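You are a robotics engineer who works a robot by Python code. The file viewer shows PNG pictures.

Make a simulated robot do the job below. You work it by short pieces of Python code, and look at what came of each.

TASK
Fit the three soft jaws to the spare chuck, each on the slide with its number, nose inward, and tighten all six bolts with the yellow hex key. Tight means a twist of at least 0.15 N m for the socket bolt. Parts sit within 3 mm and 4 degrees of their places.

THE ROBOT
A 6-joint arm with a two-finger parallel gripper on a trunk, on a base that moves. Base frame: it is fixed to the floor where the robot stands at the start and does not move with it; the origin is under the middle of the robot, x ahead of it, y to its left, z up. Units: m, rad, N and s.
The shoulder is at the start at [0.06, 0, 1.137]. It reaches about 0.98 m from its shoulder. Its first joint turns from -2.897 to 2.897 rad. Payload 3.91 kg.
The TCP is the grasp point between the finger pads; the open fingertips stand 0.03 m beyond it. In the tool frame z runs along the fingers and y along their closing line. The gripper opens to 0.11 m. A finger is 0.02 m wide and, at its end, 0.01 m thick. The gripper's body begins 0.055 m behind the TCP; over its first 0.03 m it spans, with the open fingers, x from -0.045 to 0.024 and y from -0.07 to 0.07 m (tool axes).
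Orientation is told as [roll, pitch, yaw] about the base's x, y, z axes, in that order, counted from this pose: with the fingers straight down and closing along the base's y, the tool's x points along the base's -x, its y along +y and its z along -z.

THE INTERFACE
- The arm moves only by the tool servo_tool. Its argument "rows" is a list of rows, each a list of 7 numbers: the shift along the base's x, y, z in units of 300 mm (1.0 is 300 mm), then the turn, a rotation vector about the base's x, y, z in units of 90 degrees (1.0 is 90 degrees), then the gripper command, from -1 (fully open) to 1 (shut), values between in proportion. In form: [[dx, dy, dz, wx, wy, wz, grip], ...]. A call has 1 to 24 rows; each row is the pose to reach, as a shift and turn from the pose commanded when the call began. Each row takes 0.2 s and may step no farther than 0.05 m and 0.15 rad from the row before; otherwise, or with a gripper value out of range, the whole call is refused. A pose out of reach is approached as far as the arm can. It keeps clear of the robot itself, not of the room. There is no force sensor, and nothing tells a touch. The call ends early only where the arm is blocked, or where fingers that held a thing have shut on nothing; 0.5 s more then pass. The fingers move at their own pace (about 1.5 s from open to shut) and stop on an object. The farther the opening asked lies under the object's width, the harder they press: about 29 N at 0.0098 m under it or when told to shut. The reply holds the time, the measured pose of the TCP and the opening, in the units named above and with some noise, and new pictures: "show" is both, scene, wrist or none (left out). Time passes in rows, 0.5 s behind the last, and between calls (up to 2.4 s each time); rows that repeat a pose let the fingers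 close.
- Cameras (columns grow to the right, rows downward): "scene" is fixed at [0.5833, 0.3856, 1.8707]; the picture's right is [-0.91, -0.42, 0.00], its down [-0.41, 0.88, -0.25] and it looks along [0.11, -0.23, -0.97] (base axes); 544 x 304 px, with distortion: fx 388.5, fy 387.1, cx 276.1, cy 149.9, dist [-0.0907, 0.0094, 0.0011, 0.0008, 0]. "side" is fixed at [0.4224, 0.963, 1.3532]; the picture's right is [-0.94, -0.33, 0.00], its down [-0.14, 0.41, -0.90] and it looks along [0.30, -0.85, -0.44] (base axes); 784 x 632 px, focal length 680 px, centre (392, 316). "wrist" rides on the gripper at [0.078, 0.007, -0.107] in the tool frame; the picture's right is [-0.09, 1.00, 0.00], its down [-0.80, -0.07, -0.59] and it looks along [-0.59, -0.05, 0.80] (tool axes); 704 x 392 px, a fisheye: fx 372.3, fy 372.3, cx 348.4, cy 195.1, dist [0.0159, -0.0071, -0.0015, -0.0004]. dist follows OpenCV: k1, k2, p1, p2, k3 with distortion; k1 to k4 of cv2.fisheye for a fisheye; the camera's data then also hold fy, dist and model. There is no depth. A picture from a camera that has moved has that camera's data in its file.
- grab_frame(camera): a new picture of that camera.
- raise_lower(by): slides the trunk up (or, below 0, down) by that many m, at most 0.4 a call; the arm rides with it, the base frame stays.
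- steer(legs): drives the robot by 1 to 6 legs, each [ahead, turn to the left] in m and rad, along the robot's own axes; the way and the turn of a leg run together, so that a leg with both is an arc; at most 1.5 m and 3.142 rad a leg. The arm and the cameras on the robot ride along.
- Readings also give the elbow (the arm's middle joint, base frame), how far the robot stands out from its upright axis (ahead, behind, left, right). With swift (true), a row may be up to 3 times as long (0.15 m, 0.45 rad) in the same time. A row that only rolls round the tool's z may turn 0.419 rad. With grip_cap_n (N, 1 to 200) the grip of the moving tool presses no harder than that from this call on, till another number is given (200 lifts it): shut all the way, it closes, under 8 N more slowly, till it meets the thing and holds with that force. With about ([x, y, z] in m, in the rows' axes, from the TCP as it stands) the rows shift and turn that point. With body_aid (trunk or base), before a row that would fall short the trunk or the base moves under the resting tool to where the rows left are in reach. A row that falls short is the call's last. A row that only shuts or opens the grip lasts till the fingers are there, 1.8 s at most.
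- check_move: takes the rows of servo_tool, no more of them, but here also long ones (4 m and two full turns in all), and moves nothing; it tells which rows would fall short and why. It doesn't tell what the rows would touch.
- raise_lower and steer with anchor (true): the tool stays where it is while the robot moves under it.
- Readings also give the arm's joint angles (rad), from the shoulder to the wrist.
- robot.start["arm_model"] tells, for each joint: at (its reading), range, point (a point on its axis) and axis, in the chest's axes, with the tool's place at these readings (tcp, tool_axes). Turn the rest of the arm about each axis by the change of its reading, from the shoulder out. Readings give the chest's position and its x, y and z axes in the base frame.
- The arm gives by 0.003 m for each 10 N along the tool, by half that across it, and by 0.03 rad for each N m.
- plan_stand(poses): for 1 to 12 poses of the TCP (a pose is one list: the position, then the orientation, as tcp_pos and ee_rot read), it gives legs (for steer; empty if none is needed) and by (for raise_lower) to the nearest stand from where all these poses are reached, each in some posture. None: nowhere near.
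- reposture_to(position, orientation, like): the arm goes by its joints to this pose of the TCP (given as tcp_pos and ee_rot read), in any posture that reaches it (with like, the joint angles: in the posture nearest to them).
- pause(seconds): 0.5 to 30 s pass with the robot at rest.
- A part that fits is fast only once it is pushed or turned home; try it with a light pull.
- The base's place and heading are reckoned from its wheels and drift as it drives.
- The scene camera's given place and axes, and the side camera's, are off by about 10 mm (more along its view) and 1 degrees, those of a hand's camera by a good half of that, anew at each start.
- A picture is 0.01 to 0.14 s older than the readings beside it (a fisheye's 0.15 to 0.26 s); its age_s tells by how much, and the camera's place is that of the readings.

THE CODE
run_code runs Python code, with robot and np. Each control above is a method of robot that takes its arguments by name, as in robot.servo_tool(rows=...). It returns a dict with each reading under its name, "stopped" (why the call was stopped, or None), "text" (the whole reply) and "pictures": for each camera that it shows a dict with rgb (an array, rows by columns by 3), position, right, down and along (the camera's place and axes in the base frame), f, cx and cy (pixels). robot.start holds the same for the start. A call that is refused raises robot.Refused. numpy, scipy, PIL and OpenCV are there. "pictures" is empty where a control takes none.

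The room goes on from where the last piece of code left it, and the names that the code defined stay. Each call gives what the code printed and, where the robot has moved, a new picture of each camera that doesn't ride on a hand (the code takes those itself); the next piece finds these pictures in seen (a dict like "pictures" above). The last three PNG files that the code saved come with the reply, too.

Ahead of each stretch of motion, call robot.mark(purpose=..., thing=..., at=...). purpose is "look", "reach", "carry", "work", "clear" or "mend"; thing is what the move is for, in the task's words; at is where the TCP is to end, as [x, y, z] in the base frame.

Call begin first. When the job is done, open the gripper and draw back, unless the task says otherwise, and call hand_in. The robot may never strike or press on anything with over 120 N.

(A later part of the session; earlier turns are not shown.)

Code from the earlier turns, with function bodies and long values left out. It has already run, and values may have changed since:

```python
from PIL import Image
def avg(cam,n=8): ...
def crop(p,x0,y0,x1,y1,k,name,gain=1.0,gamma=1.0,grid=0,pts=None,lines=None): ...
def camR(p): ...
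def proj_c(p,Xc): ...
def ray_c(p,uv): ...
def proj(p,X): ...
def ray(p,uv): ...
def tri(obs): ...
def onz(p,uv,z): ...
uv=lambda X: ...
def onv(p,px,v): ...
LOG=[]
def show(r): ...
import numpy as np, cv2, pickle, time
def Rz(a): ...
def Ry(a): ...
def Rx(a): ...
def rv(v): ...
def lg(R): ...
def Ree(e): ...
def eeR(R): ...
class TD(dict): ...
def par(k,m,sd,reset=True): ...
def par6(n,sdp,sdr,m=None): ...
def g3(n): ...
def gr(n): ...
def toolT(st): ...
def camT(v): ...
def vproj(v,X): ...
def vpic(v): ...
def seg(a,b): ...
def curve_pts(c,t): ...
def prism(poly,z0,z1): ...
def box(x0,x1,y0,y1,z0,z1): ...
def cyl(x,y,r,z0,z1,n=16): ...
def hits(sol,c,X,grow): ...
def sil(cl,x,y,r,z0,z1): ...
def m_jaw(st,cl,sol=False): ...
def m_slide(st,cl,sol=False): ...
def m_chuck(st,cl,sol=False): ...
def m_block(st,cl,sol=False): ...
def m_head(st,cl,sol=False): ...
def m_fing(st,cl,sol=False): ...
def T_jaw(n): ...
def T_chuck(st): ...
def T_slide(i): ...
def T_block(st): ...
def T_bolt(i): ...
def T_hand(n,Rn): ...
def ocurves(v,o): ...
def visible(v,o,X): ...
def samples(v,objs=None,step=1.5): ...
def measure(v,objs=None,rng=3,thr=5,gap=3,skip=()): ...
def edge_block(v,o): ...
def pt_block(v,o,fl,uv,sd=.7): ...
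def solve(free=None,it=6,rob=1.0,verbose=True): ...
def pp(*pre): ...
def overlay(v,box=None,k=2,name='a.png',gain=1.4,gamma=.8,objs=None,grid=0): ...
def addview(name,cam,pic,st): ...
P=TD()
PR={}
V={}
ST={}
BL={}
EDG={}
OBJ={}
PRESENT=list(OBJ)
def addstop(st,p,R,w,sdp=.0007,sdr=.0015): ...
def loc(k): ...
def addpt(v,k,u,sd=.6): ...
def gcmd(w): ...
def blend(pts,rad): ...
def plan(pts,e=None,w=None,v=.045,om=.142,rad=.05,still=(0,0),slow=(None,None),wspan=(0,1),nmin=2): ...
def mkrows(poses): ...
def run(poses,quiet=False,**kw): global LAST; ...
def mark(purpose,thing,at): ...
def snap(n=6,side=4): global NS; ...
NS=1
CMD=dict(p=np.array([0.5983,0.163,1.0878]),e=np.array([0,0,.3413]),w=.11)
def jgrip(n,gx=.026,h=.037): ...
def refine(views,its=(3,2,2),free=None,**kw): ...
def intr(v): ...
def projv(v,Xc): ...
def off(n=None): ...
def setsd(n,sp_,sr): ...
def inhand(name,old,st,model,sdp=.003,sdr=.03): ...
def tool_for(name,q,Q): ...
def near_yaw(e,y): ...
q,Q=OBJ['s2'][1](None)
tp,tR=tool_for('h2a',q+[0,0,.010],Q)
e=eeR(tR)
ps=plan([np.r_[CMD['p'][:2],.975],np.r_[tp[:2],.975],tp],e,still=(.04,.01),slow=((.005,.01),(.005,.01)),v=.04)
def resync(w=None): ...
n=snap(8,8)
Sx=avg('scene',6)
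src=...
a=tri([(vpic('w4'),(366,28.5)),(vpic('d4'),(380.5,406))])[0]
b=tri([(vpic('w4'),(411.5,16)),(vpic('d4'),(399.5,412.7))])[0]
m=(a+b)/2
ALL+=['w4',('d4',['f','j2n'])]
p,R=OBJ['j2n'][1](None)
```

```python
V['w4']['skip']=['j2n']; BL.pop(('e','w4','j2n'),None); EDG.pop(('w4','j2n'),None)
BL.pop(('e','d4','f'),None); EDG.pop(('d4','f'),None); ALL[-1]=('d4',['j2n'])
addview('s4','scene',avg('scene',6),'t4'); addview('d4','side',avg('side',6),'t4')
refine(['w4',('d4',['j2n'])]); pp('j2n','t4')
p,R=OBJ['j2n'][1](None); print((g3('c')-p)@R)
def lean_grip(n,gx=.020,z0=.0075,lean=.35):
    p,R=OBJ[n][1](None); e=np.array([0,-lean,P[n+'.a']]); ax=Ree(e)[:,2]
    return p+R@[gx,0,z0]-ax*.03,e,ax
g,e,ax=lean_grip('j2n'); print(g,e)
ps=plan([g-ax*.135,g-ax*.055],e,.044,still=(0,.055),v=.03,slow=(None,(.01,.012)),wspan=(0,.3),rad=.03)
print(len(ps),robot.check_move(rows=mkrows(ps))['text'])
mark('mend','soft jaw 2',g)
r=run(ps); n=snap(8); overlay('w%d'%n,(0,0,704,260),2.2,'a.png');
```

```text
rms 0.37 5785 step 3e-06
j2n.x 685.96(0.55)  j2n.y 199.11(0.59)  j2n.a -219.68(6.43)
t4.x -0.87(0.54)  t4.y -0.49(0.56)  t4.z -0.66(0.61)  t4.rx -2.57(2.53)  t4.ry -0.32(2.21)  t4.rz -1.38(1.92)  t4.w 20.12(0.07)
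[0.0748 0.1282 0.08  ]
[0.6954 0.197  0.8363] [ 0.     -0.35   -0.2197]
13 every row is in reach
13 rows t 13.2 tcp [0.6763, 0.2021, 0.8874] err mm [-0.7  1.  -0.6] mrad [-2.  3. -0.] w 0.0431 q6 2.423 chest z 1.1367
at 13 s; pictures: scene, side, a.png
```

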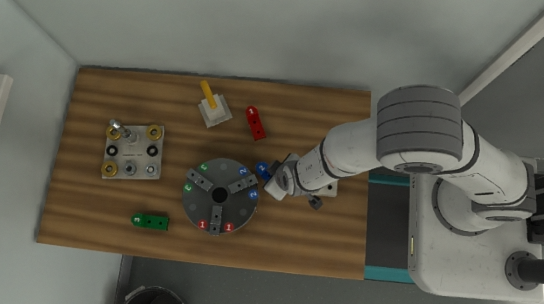

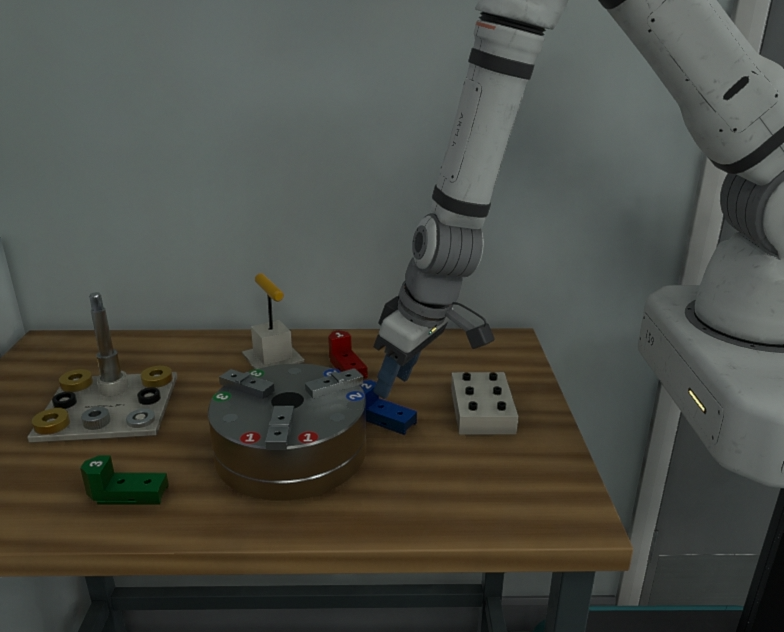

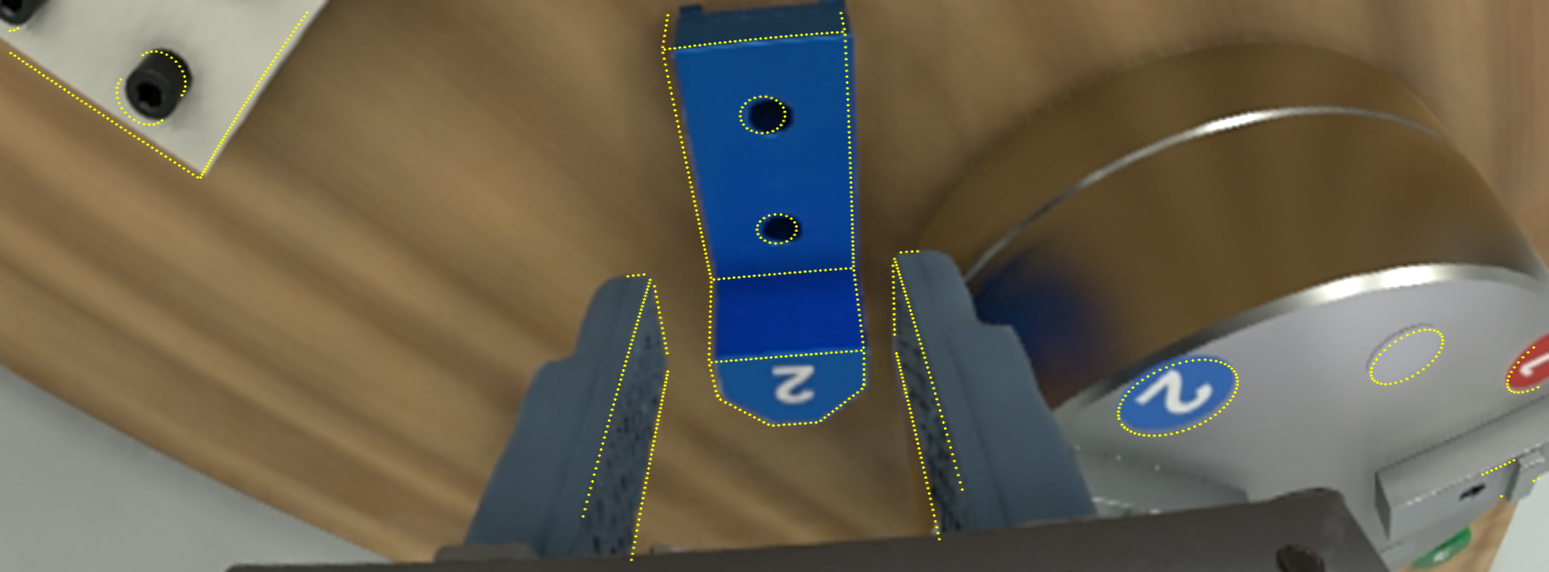

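```python
print(LAST['joint angles'])
AM=robot.start['arm_model']; JI=[0,1,3,4,5,6]
Ap=np.array(AM['point'])[JI];Aa=np.array(AM['axis'])[JI];Aa/=np.linalg.norm(Aa,axis=1)[:,None];Aq=np.array(AM['at'])[JI];Arg=np.array(AM['range'])[JI]
CH=dict(p=np.array([0.1815,0.0596,1.1367]),R=Rz(np.arctan2(.3346,.9424)))
def fk(q,jac=False):
    R=np.eye(3);t=np.zeros(3);ax=[];pt=[]
    for i in range(6):
        ax.append(R@Aa[i]);pt.append(R@Ap[i]+t); Q=rv(Aa[i]*(q[i]-Aq[i])); t=R@(Ap[i]-Q@Ap[i])+t; R=R@Q
    p=R@np.array(AM['tcp'])+t; Rt=R@np.array(AM['tool_axes']).T
    if not jac: return CH['R']@p+CH['p'],CH['R']@Rt
    J=np.array([np.r_[CH['R']@np.cross(a,p-o),CH['R']@a] for a,o in zip(ax,pt)]).T
    return CH['R']@p+CH['p'],CH['R']@Rt,J
def ik(p,R,q):
    q=np.array(q,float)
    for i in range(60):
        a,A,J=fk(q,True); er=np.r_[p-a,lg(R@A.T)]
        if abs(er).max()<1e-7: break
        d=np.linalg.solve(J.T@J+1e-7*np.eye(6),J.T@er); q+=d*min(1,.3/abs(d).max())
    return q
def qnow(): return np.array(LAST['joint angles'])[JI]
def qpath(ps,q=None):
    q=qnow() if q is None else q; out=[]
    for p,e,w in ps: q=ik(p,Ree(e),q); out.append(q)
    return np.array(out)
for L in LOG[1:]:
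    p,R=fk(np.array(L['joint angles'])[JI]); print(L['joint angles'],((p-L['tcp_pos'])*1e3).round(1),((p-L['cmd']['p'])*1e3).round(1),(lg(R@Ree(L['cmd']['e']).T)*1e3).round(1))
ALL+=['w5',('d5',['f'])]
refine(['w5',('d5',['f'])],(5,3,2)); pp('he','iwrist','t5','','j2n'); print(off())
overlay('w5',(0,0,704,260),2.2,'a.png');crop(V['w5']['pic'],290,0,410,70,10,'b.png',2,.6);
g,e,ax=lean_grip('j2n'); print(qpath(plan([g],e)))
```

```text
[-0.012, 0.651, 0.0, 2.257, -1.869, 0.199, 2.423]
[0.26, 0.576, 0.0, 2.149, -0.005, 0.421, -1.763] [ 0.2 -1.  -0.3] [-0.5 -1.6 -1.4] [-2.4  4.1 -2.3]
[0.26, 0.784, 0.0, 2.115, -0.009, 0.244, -1.758] [-0.1 -0.9 -0.9] [-0.7 -1.  -0.2] [-2.2  1.1 -3.1]
[0.072, 0.578, 0.0, 1.911, -0.005, 0.656, -0.894] [ 1.3 -1.4 -0.9] [-32.8 -59.5  33.5] [ -3.4   2.9 292.6]
[-0.012, 0.651, 0.0, 2.257, -1.869, 0.199, 2.423] [ 0.  -2.2  0.8] [-0.7 -1.2  0.2] [-3.3  3.3 -4.3]
rms 0.374 6757 step 7e-06
he.x -8.65(0.14)  he.y -0.95(0.09)  he.z 4.46(0.47)  he.rx 5.57(2.44)  he.ry 4.67(1.77)  he.rz 10.07(1.72)
iwrist.f -5.34(1.24)  iwrist.cx 0.27(1.12)  iwrist.cy 0.53(0.63)
t5.x -0.74(0.47)  t5.y -0.57(0.49)  t5.z 1.05(0.47)  t5.rx -0.24(1.11)  t5.ry 1.86(1.60)  t5.rz 1.59(1.51)  t5.w 43.71(0.08)
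jt 33.54(0.09)  jb 30.32(0.09)  jc 44.19(0.18)  jn 57.24(0.16)  jw 17.22(0.04)  jwf 17.38(0.17)  jw2 6.03(0.17)  jh1 19.95(0.25)  jh2 45.54(0.27)  hs 31.56(0.08)  jhr 4.51(0.02)  sw 12.09(0.06)  sa 41.83(0.19)  sb 31.39(0.13)  shr 4.00(0.05)  kw 2.99(1.00)  kh 3.00(1.00)  cbr 20.82(0.11)  cdx 79.11(0.17)  cdy 33.60(0.09)  cdr 11.96(0.05)  cgx 75.14(0.21)  cgr 8.63(0.10)  ba 39.51(0.09)  bb 59.28(0.12)  bs 39.64(0.12)  br 6.41(0.03)  bh 7.68(0.08)  fx 9.68(0.03)  fz 29.92(0.39)  tz 800.66(0.73)  rm 71.34(0.17)  sz 11.46(0.09)  nx 38.00(4.00)  ft 9.00(1.00)
j2n.x 686.34(0.47)  j2n.y 199.60(0.48)  j2n.a -228.77(1.93)
(array([-0.001 , -0.0002,  0.0008]), array([-0.0043,  0.005 , -0.001 ]))
[[-0.0072  0.6878  2.2392 -1.9878  0.2039  2.5378]
 [ 0.005   0.7675  2.1957 -2.1467  0.2199  2.6929]
 [ 0.0102  0.8022  2.1748 -2.201   0.2273  2.7454]]
at 13 s; pictures: a.png, b.png
```

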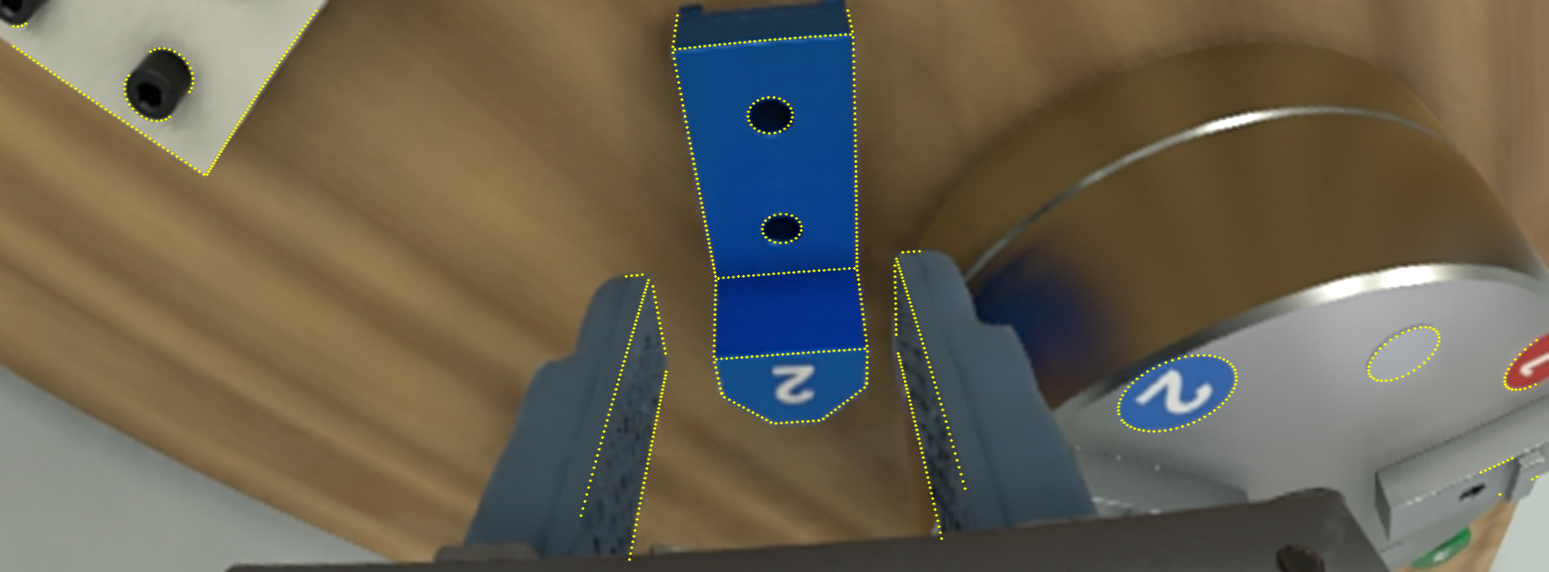

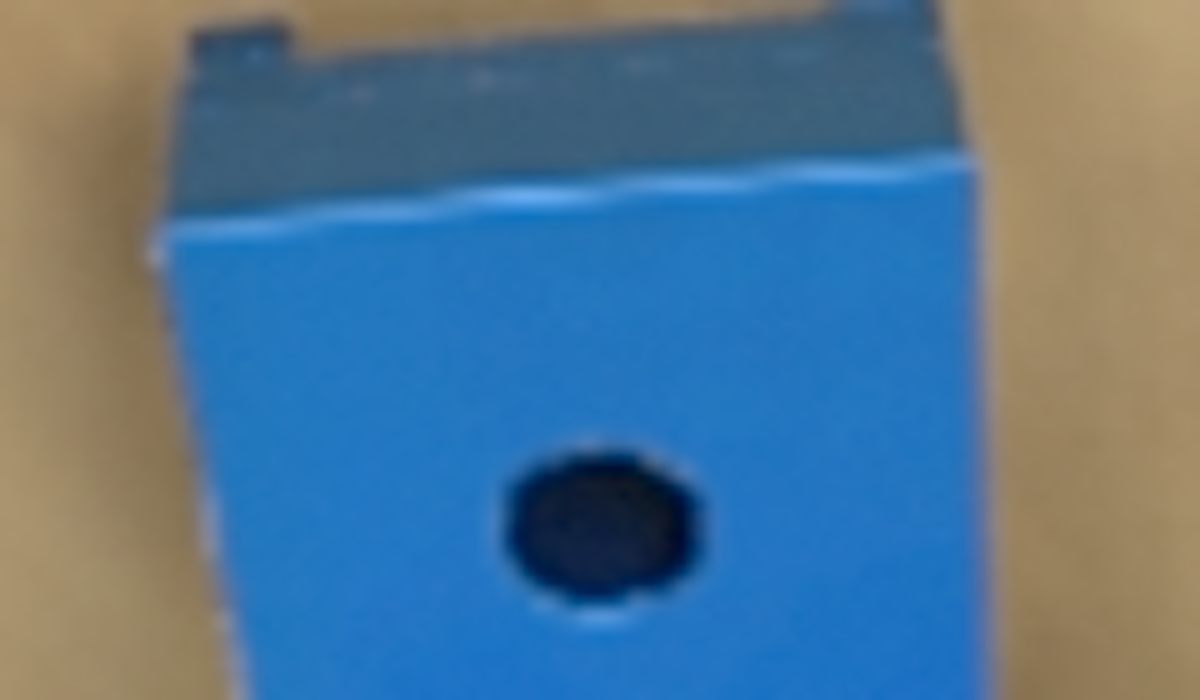

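```python
g,e,ax=lean_grip('j2n',gx=.021); g=g-off()[0]
ps=plan([g],e,v=.016,slow=(None,(.01,.007)))
ps+=[(ps[-1][0],ps[-1][1],0.0)]
r=run(ps); n=snap(6); inhand('h2b','j2n','t%d'%n,m_jaw,.003,.005)
a=overlay('w%d'%n,(200,0,540,260),2.2,None)
ps=plan([g-ax*.022],v=.006)
r=run(ps); n=snap(6); inhand('h2c','h2b','t%d'%n,m_jaw,.003,.02)
b=overlay('w%d'%n,(200,0,540,260),2.2,None); Image.fromarray(np.hstack([a,b])).save('a.png')
```

```text
6 rows t 15.1 tcp [0.6987, 0.1971, 0.8356] err mm [ 0.9 -0.2  0.1] mrad [-4.  5. -2.] w 0.0348 q6 2.693 chest z 1.1367
4 rows t 16.4 tcp [0.6913, 0.199, 0.8545] err mm [ 0.8 -0.1 -1.7] mrad [-5.  5. -0.] w 0.0348 q6 2.597 chest z 1.1367
at 16 s; pictures: scene, side, a.png
```

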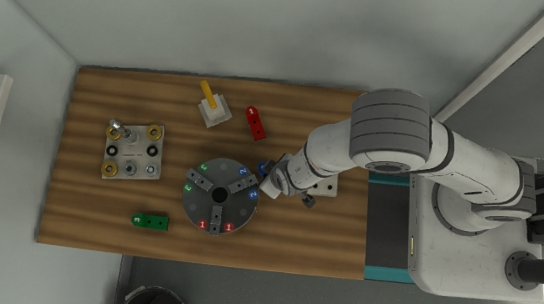

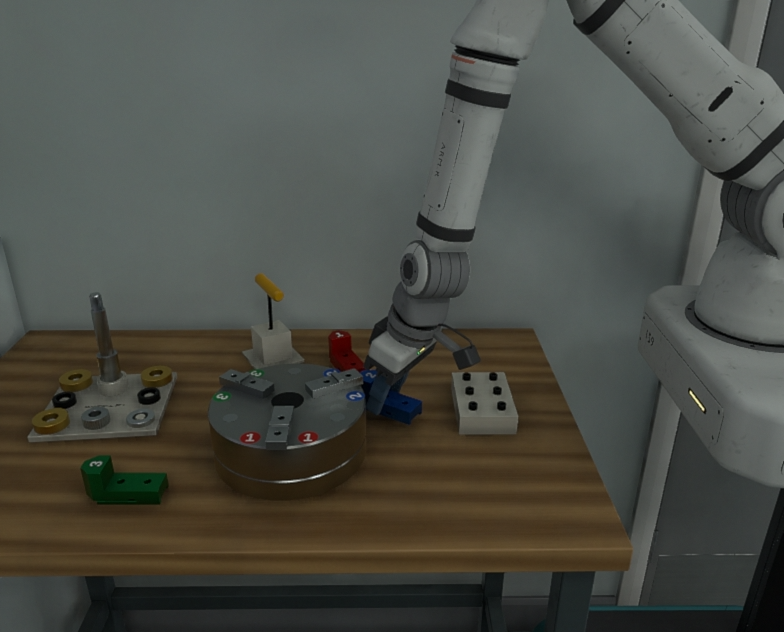

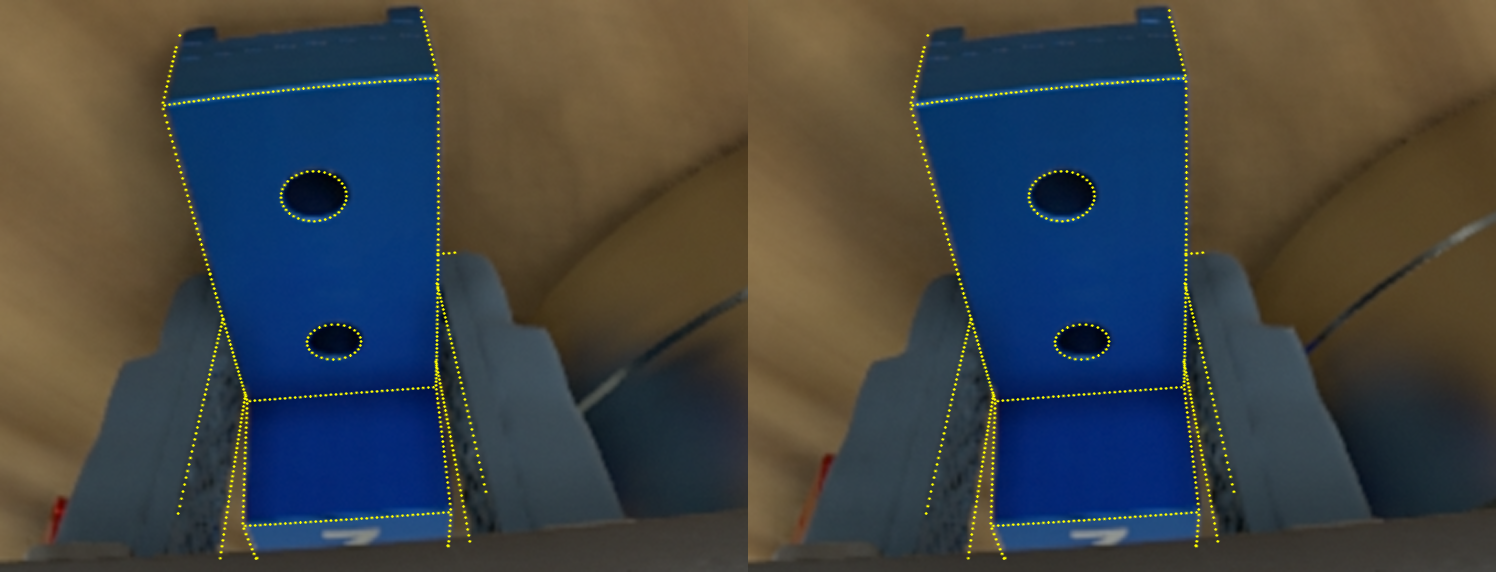

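```python
src=src.replace("""    for i in range(6):
        C['n%d'%i]""","""    u,g=P['ju'],P['jg']
    C.update(und=('l',(-t,-g+.001,u),(-t,g-.001,u)),fl=('l',(-t,g+.001,0),(-t,w-.001,0)),fr=('l',(-t,-g-.001,0),(-t,-w+.001,0)),gl=('l',(-t,g,.0005),(-t,g,u-.0005)),gr=('l',(-t,-g,.0005),(-t,-g,u-.0005)))
    for i in range(6):
        C['n%d'%i]""")
def reload():
    exec(src,globals())
    for o in OBJ: OBJ[o]=(globals()[OBJ[o][0].__name__],OBJ[o][1])
par('ju',.003,.001);par('jg',.0128,.001); reload()
refine([('w6',['h2b','f']),('w7',['h2c']),('d6',['h2b','f']),('d7',['h2c','f']),'w5'],(3,2,2),gap=2)
pp('h2b','h2c',''); print(off(6),off(7))
q,Q=OBJ['s2'][1](None); tp,tR=tool_for('h2c',q+[0,0,.012],Q); e=eeR(rv(-np.array([-.003,.003,-.002]))@tR); print(tp,e)
up=CMD['p']-ax*(.962-CMD['p'][2])/(-ax[2])
ps=plan([up,np.r_[tp[:2],.962],tp],e,still=(.095,.008),slow=((.005,.01),(.005,.007)),v=.025,rad=.025,om=.12)
print(qpath(ps))
```

```text
rms 0.377 8191 step 3e-06
h2b.x 23.28(0.11)  h2b.y -0.00(0.06)  h2b.z 29.30(0.45)  h2b.rx -0.90(2.67)  h2b.ry -5.83(2.08)  h2b.rz -1.03(0.91)
h2c.x 23.30(0.11)  h2c.y 0.01(0.07)  h2c.z 29.37(0.45)  h2c.rx 0.75(2.92)  h2c.ry -5.03(2.15)  h2c.rz -1.79(0.85)
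jt 33.51(0.07)  jb 30.17(0.09)  jc 44.04(0.17)  jn 57.07(0.15)  jw 17.19(0.03)  jwf 17.31(0.06)  jw2 6.02(0.17)  jh1 19.95(0.09)  jh2 45.58(0.13)  hs 31.48(0.07)  jhr 4.51(0.02)  sw 12.08(0.06)  sa 41.77(0.19)  sb 31.35(0.13)  shr 4.00(0.05)  kw 2.99(1.00)  kh 3.00(1.00)  cbr 20.80(0.11)  cdx 79.01(0.15)  cdy 33.56(0.09)  cdr 11.95(0.05)  cgx 75.04(0.20)  cgr 8.62(0.10)  ba 39.45(0.09)  bb 59.21(0.12)  bs 39.59(0.12)  br 6.40(0.03)  bh 7.67(0.08)  fx 9.68(0.02)  fz 29.90(0.38)  tz 800.56(0.62)  rm 71.25(0.16)  sz 11.44(0.09)  nx 38.00(4.00)  ft 9.00(1.00)  ju 4.86(0.10)  jg 12.04(0.06)
(array([ 0.0003, -0.0004,  0.0005]), array([-0.0018,  0.0028, -0.0004])) (array([ 0.0002, -0.0005, -0.0004]), array([-0.0012,  0.004 , -0.0004]))
[0.7487 0.2626 0.9387] [-0.0025 -0.3465  0.8739]
[[-0.0034  0.7141  2.22   -2.0143  0.2074  2.568 ]
 [-0.0145  0.6493  2.2513 -1.8467  0.1979  2.4079]
 [-0.0262  0.5822  2.2794 -1.6391  0.1942  2.2078]
 [-0.0383  0.5145  2.3034 -1.409   0.1999  1.985 ]
 [-0.0391  0.4634  2.3163 -1.2524  0.1884  1.7648]
 [-0.0291  0.4491  2.2999 -1.1024  0.1572  1.4937]
 [-0.0155  0.4598  2.2695 -0.9105  0.1248  1.1796]
 [-0.0014  0.4755  2.2356 -0.5717  0.1022  0.7193]
 [ 0.0123  0.4928  2.1984 -0.1108  0.103   0.1381]
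 [ 0.0252  0.5119  2.1575  0.2522  0.1298 -0.3434]
 [ 0.0371  0.5328  2.113   0.4502  0.1732 -0.6581]
 [ 0.0478  0.5564  2.0647  0.5476  0.2247 -0.8703]
 [ 0.0573  0.5876  2.0151  0.6066  0.2749 -1.0431]
 [ 0.069   0.6237  1.9894  0.688   0.3042 -1.2383]
 [ 0.069   0.6391  1.9893  0.7204  0.2925 -1.2722]]
at 16 s; pictures: none, as the robot has not moved
```

```python
def retime(ps,dq=.27):
    q0=ik(CMD['p'],Ree(CMD['e']),qnow()); Q=np.vstack([q0,qpath(ps,q0)]); d=abs(np.diff(Q,axis=0)).max(1)
    assert (Q>Arg[:,0]+.01).all() and (Q<Arg[:,1]-.01).all(),Q
    if d.max()<=dq: return ps
    T=np.r_[0,np.cumsum(np.maximum(1,d/dq))]; n=int(np.ceil(T[-1])); t=np.arange(1,n+1)/n*T[-1]
    A=np.array([np.r_[CMD['p'],CMD['e'],CMD['w']]]+[np.r_[p,e,w] for p,e,w in ps]); B=np.stack([np.interp(t,T,A[:,i]) for i in range(7)],1)
    return [(b[:3],b[3:6],b[6]) for b in B]
tp,tR=tool_for('h2c',q+[0,0,.0055],Q); e=eeR(rv(-np.array([-.002,.003,-.002]))@tR)
ps=retime(plan([up,np.r_[tp[:2],.962],tp],e,still=(.095,.012),slow=((.005,.01),(.005,.006)),v=.025,rad=.025,om=.12))
mark('carry','soft jaw 2',tp-[0,0,.0105])
r=run(ps); n=snap(8); inhand('h2d','h2c','t%d'%n,m_jaw,.001,.005)
refine(['w%d'%n,('d%d'%n,['f','h2d'])],(4,2,2),gap=2.5); pp('h2d'); print(off())
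def rel(o,s,n=None):
    st='t%d'%(n or NS); a,A=OBJ[o][1](st); q,Q=OBJ[s][1](st); return (((a-q)@Q)*1e3).round(2),(lg(Q.T@A)*1e3).round(1)
print(rel('h2d','s2'))
overlay('w%d'%n,(100,0,620,260),3,'a.png');overlay('d%d'%n,(270,300,400,420),7,'b.png');
```

```text
19 rows t 20.7 tcp [0.7497, 0.263, 0.9332] err mm [1.  0.4 1. ] mrad [-2.  1. -3.] w 0.0348 q6 -1.293 chest z 1.1367
rms 0.379 9290 step 5e-06
h2d.x 23.44(0.11)  h2d.y 0.05(0.06)  h2d.z 29.14(0.40)  h2d.rx 0.24(2.55)  h2d.ry 2.33(1.91)  h2d.rz 1.05(0.86)
(array([-0.0003, -0.0015, -0.0008]), array([ 0.0002, -0.006 , -0.0065]))
(array([-1.48, -1.08,  4.51]), array([-5.3, -5.2, -5.6]))
at 21 s; pictures: scene, side, a.png, b.png
```

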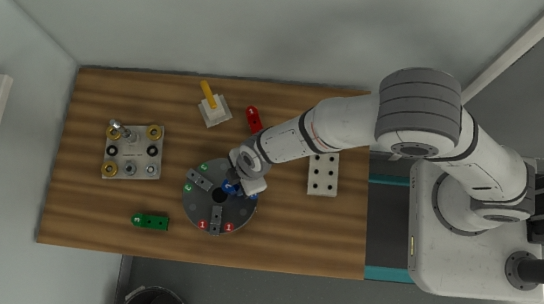

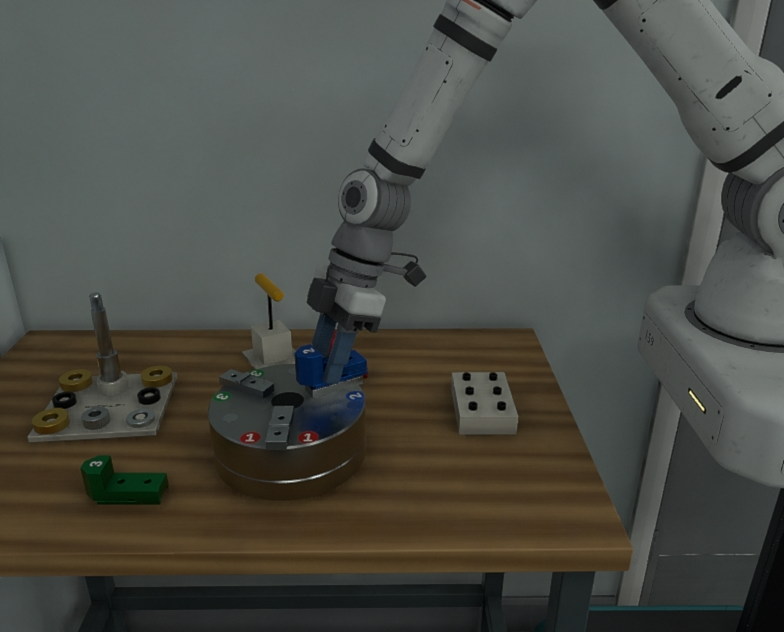

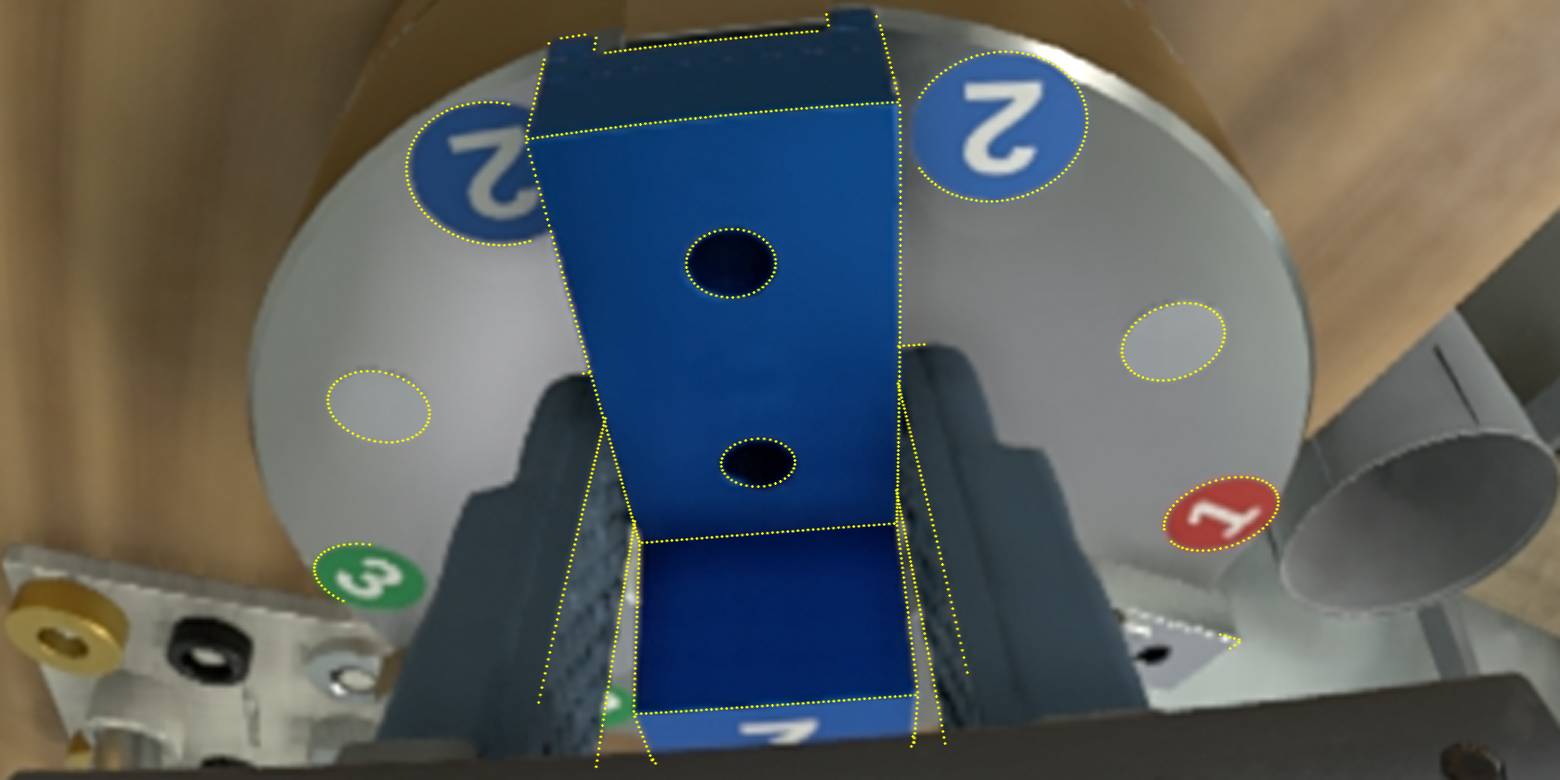

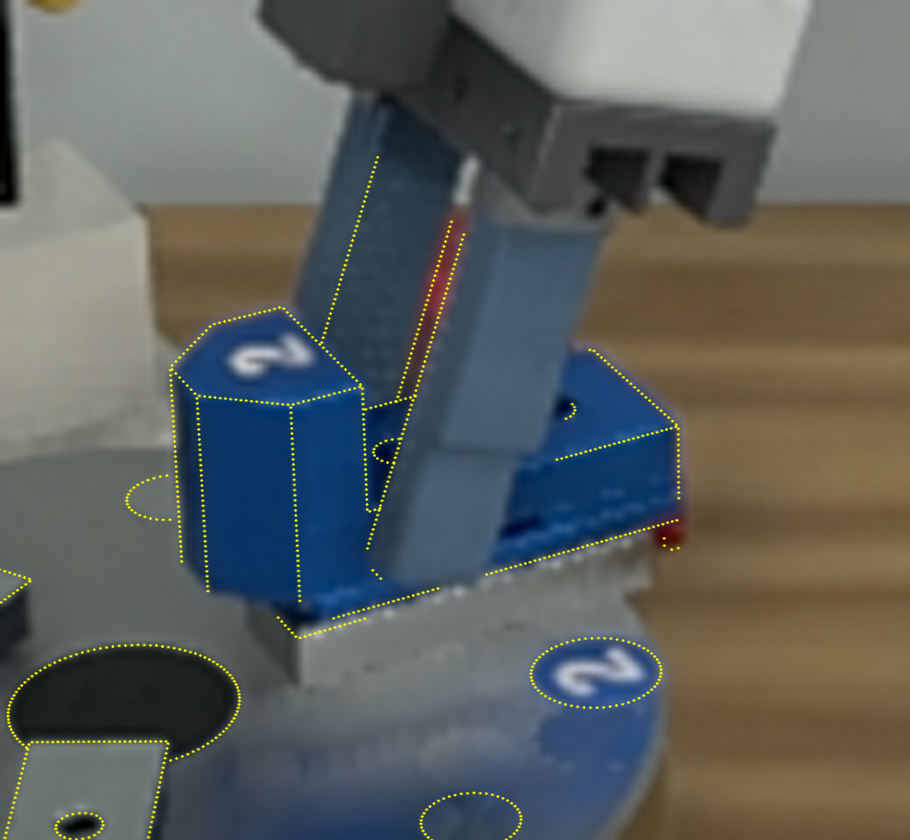

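```python
def slide_end(v,s):
    q,Q=OBJ[s][1](None); b,w=P['sb'],P['sw']
    X=np.array([[-b,w,-.011],[-b,w,0],[-b,0,0],[-b,-w,0],[-b,-w,-.011]])@Q.T+q; return vproj(v,X)
crop(V['w8']['pic'],265,0,415,60,9,'a.png',2.2,.7,pts=slide_end('w8','s2'))
crop(V['d8']['pic'],290,340,380,405,14,'b.png',1.8,.7)
ALL+=[('w6',['h2b','f']),'w8']
PR['bs']=(.04,.00005);PR['cdx']=(.08,.0003)
for st in ST:
    if st+'.w' in PR: PR[st+'.w']=(PR[st+'.w'][0],.0005)
refine(ALL,(2,2),gap=2.5); pp('he','iwrist','iside','','c','h2d'); print(rel('h2d','s2'))
for i in range(2,9): print(i,off(i))
```

```text
rms 0.376 9400 step 7e-06
he.x -8.10(0.17)  he.y -0.94(0.08)  he.z 3.81(0.45)  he.rx 6.30(2.24)  he.ry 6.09(1.68)  he.rz 10.33(1.59)
iwrist.f -5.96(1.03)  iwrist.cx -0.14(1.03)  iwrist.cy -0.44(0.60)
iside.f 0.62(4.31)  iside.cx -1.19(1.46)  iside.cy -0.01(1.73)
jt 33.72(0.07)  jb 30.30(0.08)  jc 44.32(0.15)  jn 57.36(0.13)  jw 17.30(0.03)  jwf 17.42(0.06)  jw2 6.00(0.15)  jh1 20.11(0.08)  jh2 46.02(0.12)  hs 31.72(0.07)  jhr 4.55(0.02)  sw 12.21(0.05)  sa 42.01(0.16)  sb 31.60(0.12)  shr 4.00(0.06)  kw 3.00(1.00)  kh 3.00(1.00)  cbr 20.92(0.11)  cdx 79.57(0.14)  cdy 33.78(0.08)  cdr 12.02(0.04)  cgx 75.64(0.16)  cgr 8.77(0.07)  ba 39.76(0.08)  bb 59.63(0.11)  bs 39.98(0.05)  br 6.45(0.03)  bh 7.70(0.08)  fx 9.75(0.03)  fz 29.91(0.36)  tz 800.23(0.55)  rm 71.73(0.15)  sz 11.54(0.08)  nx 38.00(4.00)  ft 9.00(1.00)  ju 4.90(0.10)  jg 12.09(0.05)
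c.x 787.41(0.44)  c.y 309.07(0.46)  c.z 879.97(0.52)  c.a 1919.45(1.43)
h2d.x 23.66(0.12)  h2d.y 0.04(0.06)  h2d.z 29.12(0.40)  h2d.rx 0.58(2.52)  h2d.ry 1.95(1.91)  h2d.rz 1.09(0.85)
(array([-1.53, -1.1 ,  4.55]), array([-5.6, -5.5, -5.7]))
2 (array([-0.    ,  0.0004,  0.0004]), array([-0.0007,  0.0033, -0.0022]))
3 (array([-0.0008,  0.0001,  0.0006]), array([-0.0019,  0.0017, -0.0029]))
4 (array([-0.0007,  0.    , -0.0006]), array([-0.004 , -0.    , -0.0026]))
5 (array([-0.001 ,  0.0004,  0.0006]), array([-0.0051,  0.0049, -0.0001]))
6 (array([ 0.0005, -0.0002,  0.0003]), array([-0.0018,  0.0028, -0.0004]))
7 (array([ 0.0004, -0.0004, -0.0005]), array([-0.0013,  0.0044, -0.0002]))
8 (array([ 0.0002, -0.0009, -0.0007]), array([ 0.0002, -0.0059, -0.0066]))
at 21 s; pictures: a.png, b.png
```

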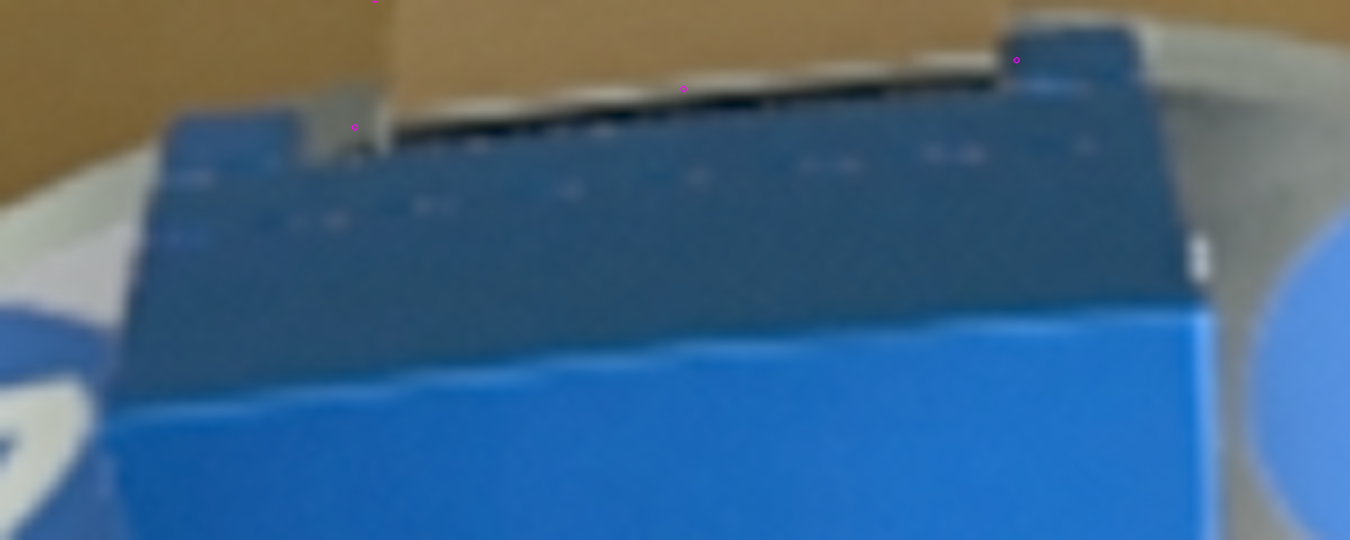

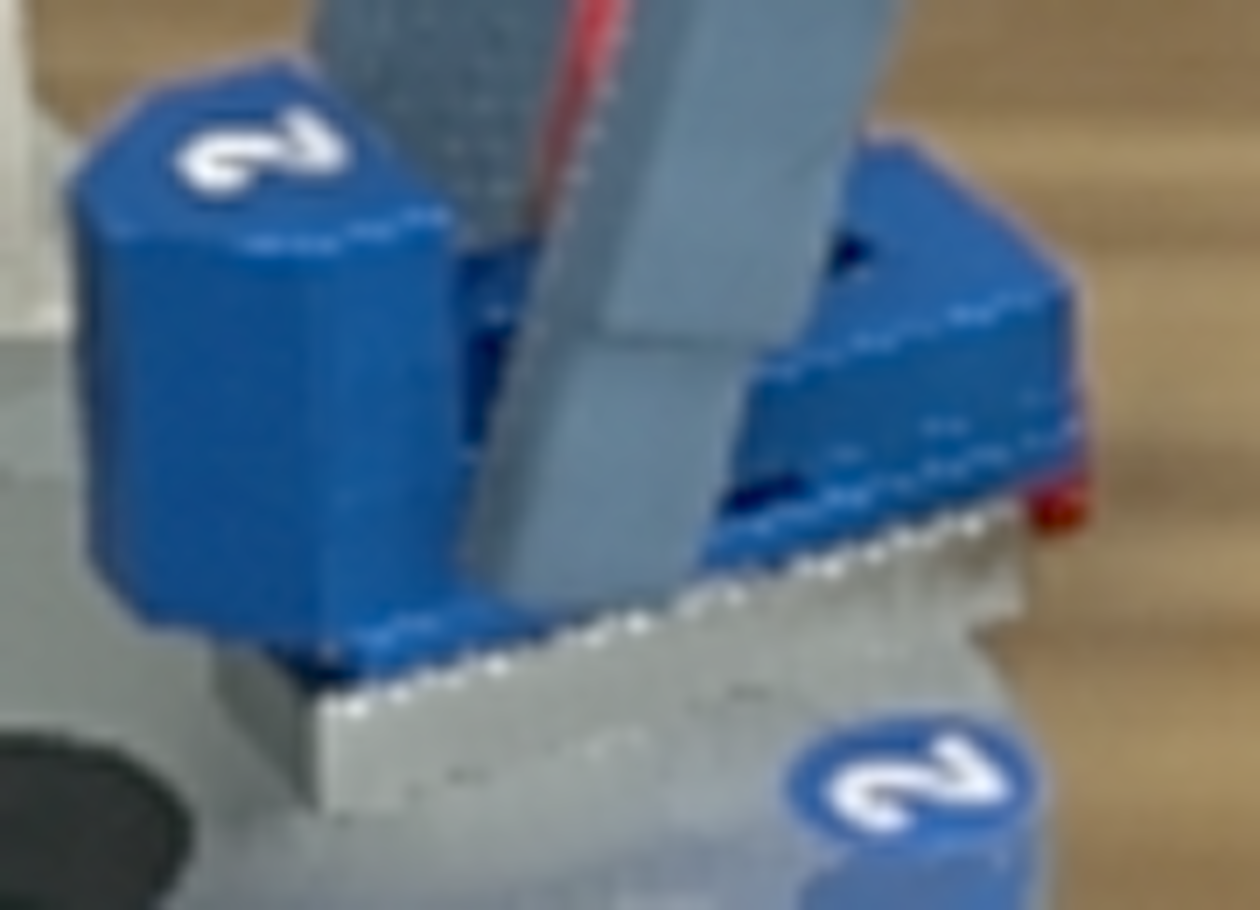

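```python
def aim(o,q,Q,gain_r=(1,1,1)):
    """commanded pose that moves held object o from its measured pose to (q,Q)"""
    st='t%d'%NS; a,A=OBJ[o][1](st); p,R=toolT(st); D=rv(lg(Q@A.T)*gain_r); c=ST[st]['cmd']
    pn=q+D@(p-a); return c['p']+pn-p, near_yaw(eeR(D@Ree(c['e'])),c['e'][2])
q,Q=OBJ['s2'][1](None)
p1,e1=aim('h2d',q+Q@[.00015,.0002,-.001],Q,(.7,.7,1))
ps=[(p1+[0,0,.0035],e1,0),(p1+[0,0,.002],e1,0),(p1,e1,0)]
r=run(ps); n=snap(8); inhand('h2e','h2d','t%d'%n,m_jaw,.0005,.004)
def local(*pre): return lambda k:k.split('.')[0] in pre
refine(['w%d'%n,('d%d'%n,['f','h2e'])],(4,2,2),free=local('t%d'%n,'h2e'),gap=2.5); pp('h2e'); print(off(),rel('h2e','s2'))
crop(V['w%d'%n]['pic'],265,0,415,60,9,'a.png',2.2,.7,pts=slide_end('w%d'%n,'s2'))
crop(V['d%d'%n]['pic'],290,340,380,405,10,'b.png',1.8,.7);
```

```text
3 rows t 21.6 tcp [0.7507, 0.2647, 0.9273] err mm [ 1.8 -0.1  0.7] mrad [-2. -4. -1.] w 0.0348 q6 -1.314 chest z 1.1367
rms 0.388 1093 step 2e-06
h2e.x 23.55(0.06)  h2e.y 0.01(0.05)  h2e.z 29.30(0.08)  h2e.rx 0.52(2.31)  h2e.ry -1.54(1.52)  h2e.rz 0.14(0.65)
(array([ 0.0006, -0.0005,  0.0004]), array([-0.0002, -0.0085, -0.0009])) (array([ 0.87, -0.04,  0.01]), array([-4.3, -4.5,  5.4]))
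at 22 s; pictures: scene, side, a.png, b.png
```

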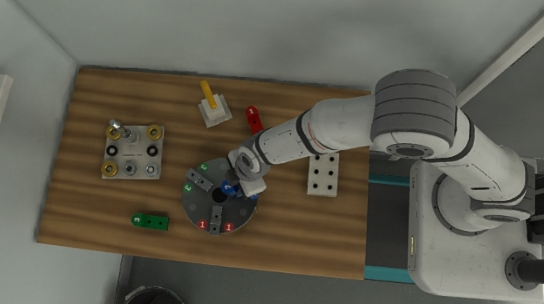

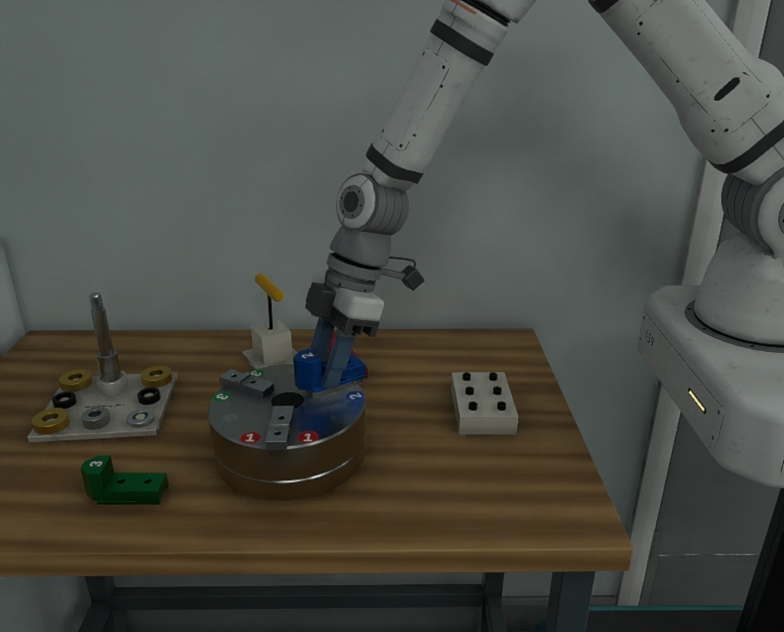

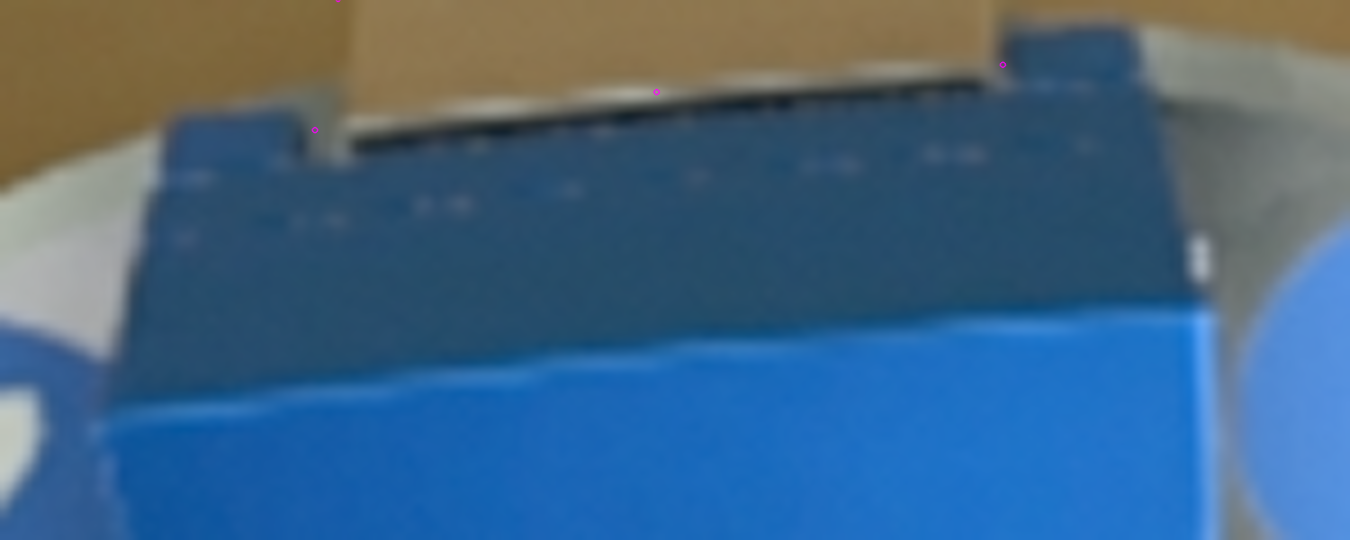

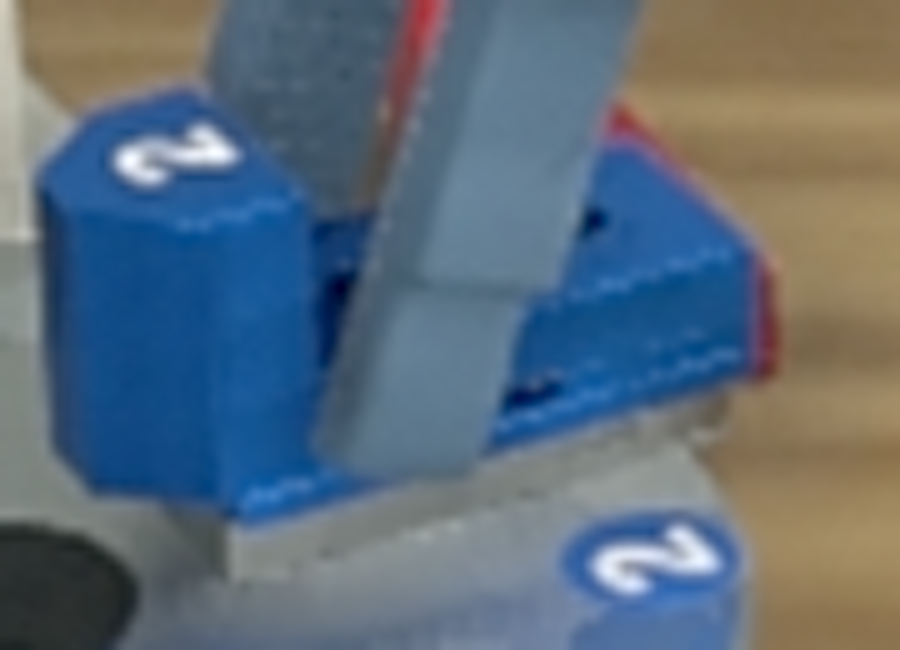

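```python
ps_=[robot.grab_frame(camera='wrist')['pictures']['wrist'] for i in range(8)]
print([p['age_s'] for p in ps_])
def shift(a,b,box):
    x0,y0,x1,y1=box; f=lambda im:cv2.GaussianBlur(im[y0:y1,x0:x1].astype(np.float32).mean(2),(0,0),1.0)
    M=np.eye(2,3,dtype=np.float32); cc,M=cv2.findTransformECC(f(a),f(b),M,cv2.MOTION_TRANSLATION,(3,50,1e-6),None,1); return M[:,2].round(2)
print([shift(V['w9']['pic']['rgbf'],p['rgb'],(405,10,480,80)) for p in ps_])
import copy
def trial(keep,free,fn):
    sv=dict(P); bl=dict(BL)
    for k in list(BL):
        if not keep(k): del BL[k]
    solve(free,verbose=False); out=fn(); P.update(sv); BL.update(bl); return out
for n_,h in((8,'h2d'),(9,'h2e')):
    print('wrist',trial(lambda k:k[1]=='w%d'%n_,local('t%d'%n_),lambda:rel(h,'s2',n_)))
    print('side',trial(lambda k:k[1]=='d%d'%n_,local('t%d'%n_),lambda:rel(h,'s2',n_)))
print(shift(V['d8']['pic']['rgbf'],V['d9']['pic']['rgbf'],(305,280,385,335)))
for n_ in(8,9): c=ST['t%d'%n_]['cmd']; print(vproj('d9',c['p']+Ree(c['e'])@[0,0,-.07]))
```

```text
[0.21, 0.21, 0.21, 0.21, 0.21, 0.21, 0.21, 0.21]
[array([-0.,  0.], dtype=float32), array([0., 0.], dtype=float32), array([-0., -0.], dtype=float32), array([0., 0.], dtype=float32), array([0.01, 0.  ], dtype=float32), array([-0., -0.], dtype=float32), array([0., 0.], dtype=float32), array([ 0., -0.], dtype=float32)]
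wrist (array([-1.56, -1.24,  4.73]), array([-4.1, -3.4, -4.9]))
side (array([-1.29,  0.51,  5.13]), array([-3.,  2., -1.]))
wrist (array([ 0.69, -0.12,  0.3 ]), array([-3.9, -2.8,  5.7]))
side (array([ 0.8 ,  0.07, -0.36]), array([-4.3,  2.6,  7.4]))
[-1.58  4.49]
[[343.3523 302.3879]]
[[342.3201 306.9417]]
at 22 s; pictures: none, as the robot has not moved
```

```python
for k in [k for k in BL if k[1] in('w9','d9')]: del BL[k]
p2=CMD['p']+Q@[-.0005,.0002,-.0043]; e2=CMD['e']+[0,0,-.002]
ps=[(p2+[0,0,.0035],e2,0),(p2+[0,0,.0015],e2,0),(p2+[0,0,.0002],e2,0),(p2,e2,0)]
r=run(ps); n=snap(8); inhand('h2f','h2e','t%d'%n,m_jaw,.001,.01)
refine(['w%d'%n,('d%d'%n,['f','h2f'])],(4,2,2),free=local('t%d'%n,'h2f'),gap=2.5); pp('h2f'); print(off(),rel('h2f','s2'))
crop(V['w%d'%n]['pic'],265,0,415,60,9,'a.png',2.2,.7,pts=slide_end('w%d'%n,'s2'))
crop(V['d%d'%n]['pic'],290,340,380,405,10,'b.png',1.8,.7);
```

```text
4 rows t 22.5 tcp [0.7503, 0.2648, 0.9228] err mm [1.8 0.2 0.5] mrad [ 1. -6.  2.] w 0.0348 q6 -1.349 chest z 1.1367
rms 0.387 1168 step 3e-06
h2f.x 23.58(0.05)  h2f.y -0.01(0.06)  h2f.z 29.23(0.08)  h2f.rx 1.87(2.69)  h2f.ry 0.17(1.58)  h2f.rz 0.84(0.63)
(array([ 0.0006, -0.0005,  0.0006]), array([ 0.0005, -0.0111,  0.0001])) (array([ 0.52,  0.09, -4.08]), array([-7.3, -6.6,  3. ]))
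at 23 s; pictures: scene, side, a.png, b.png
```

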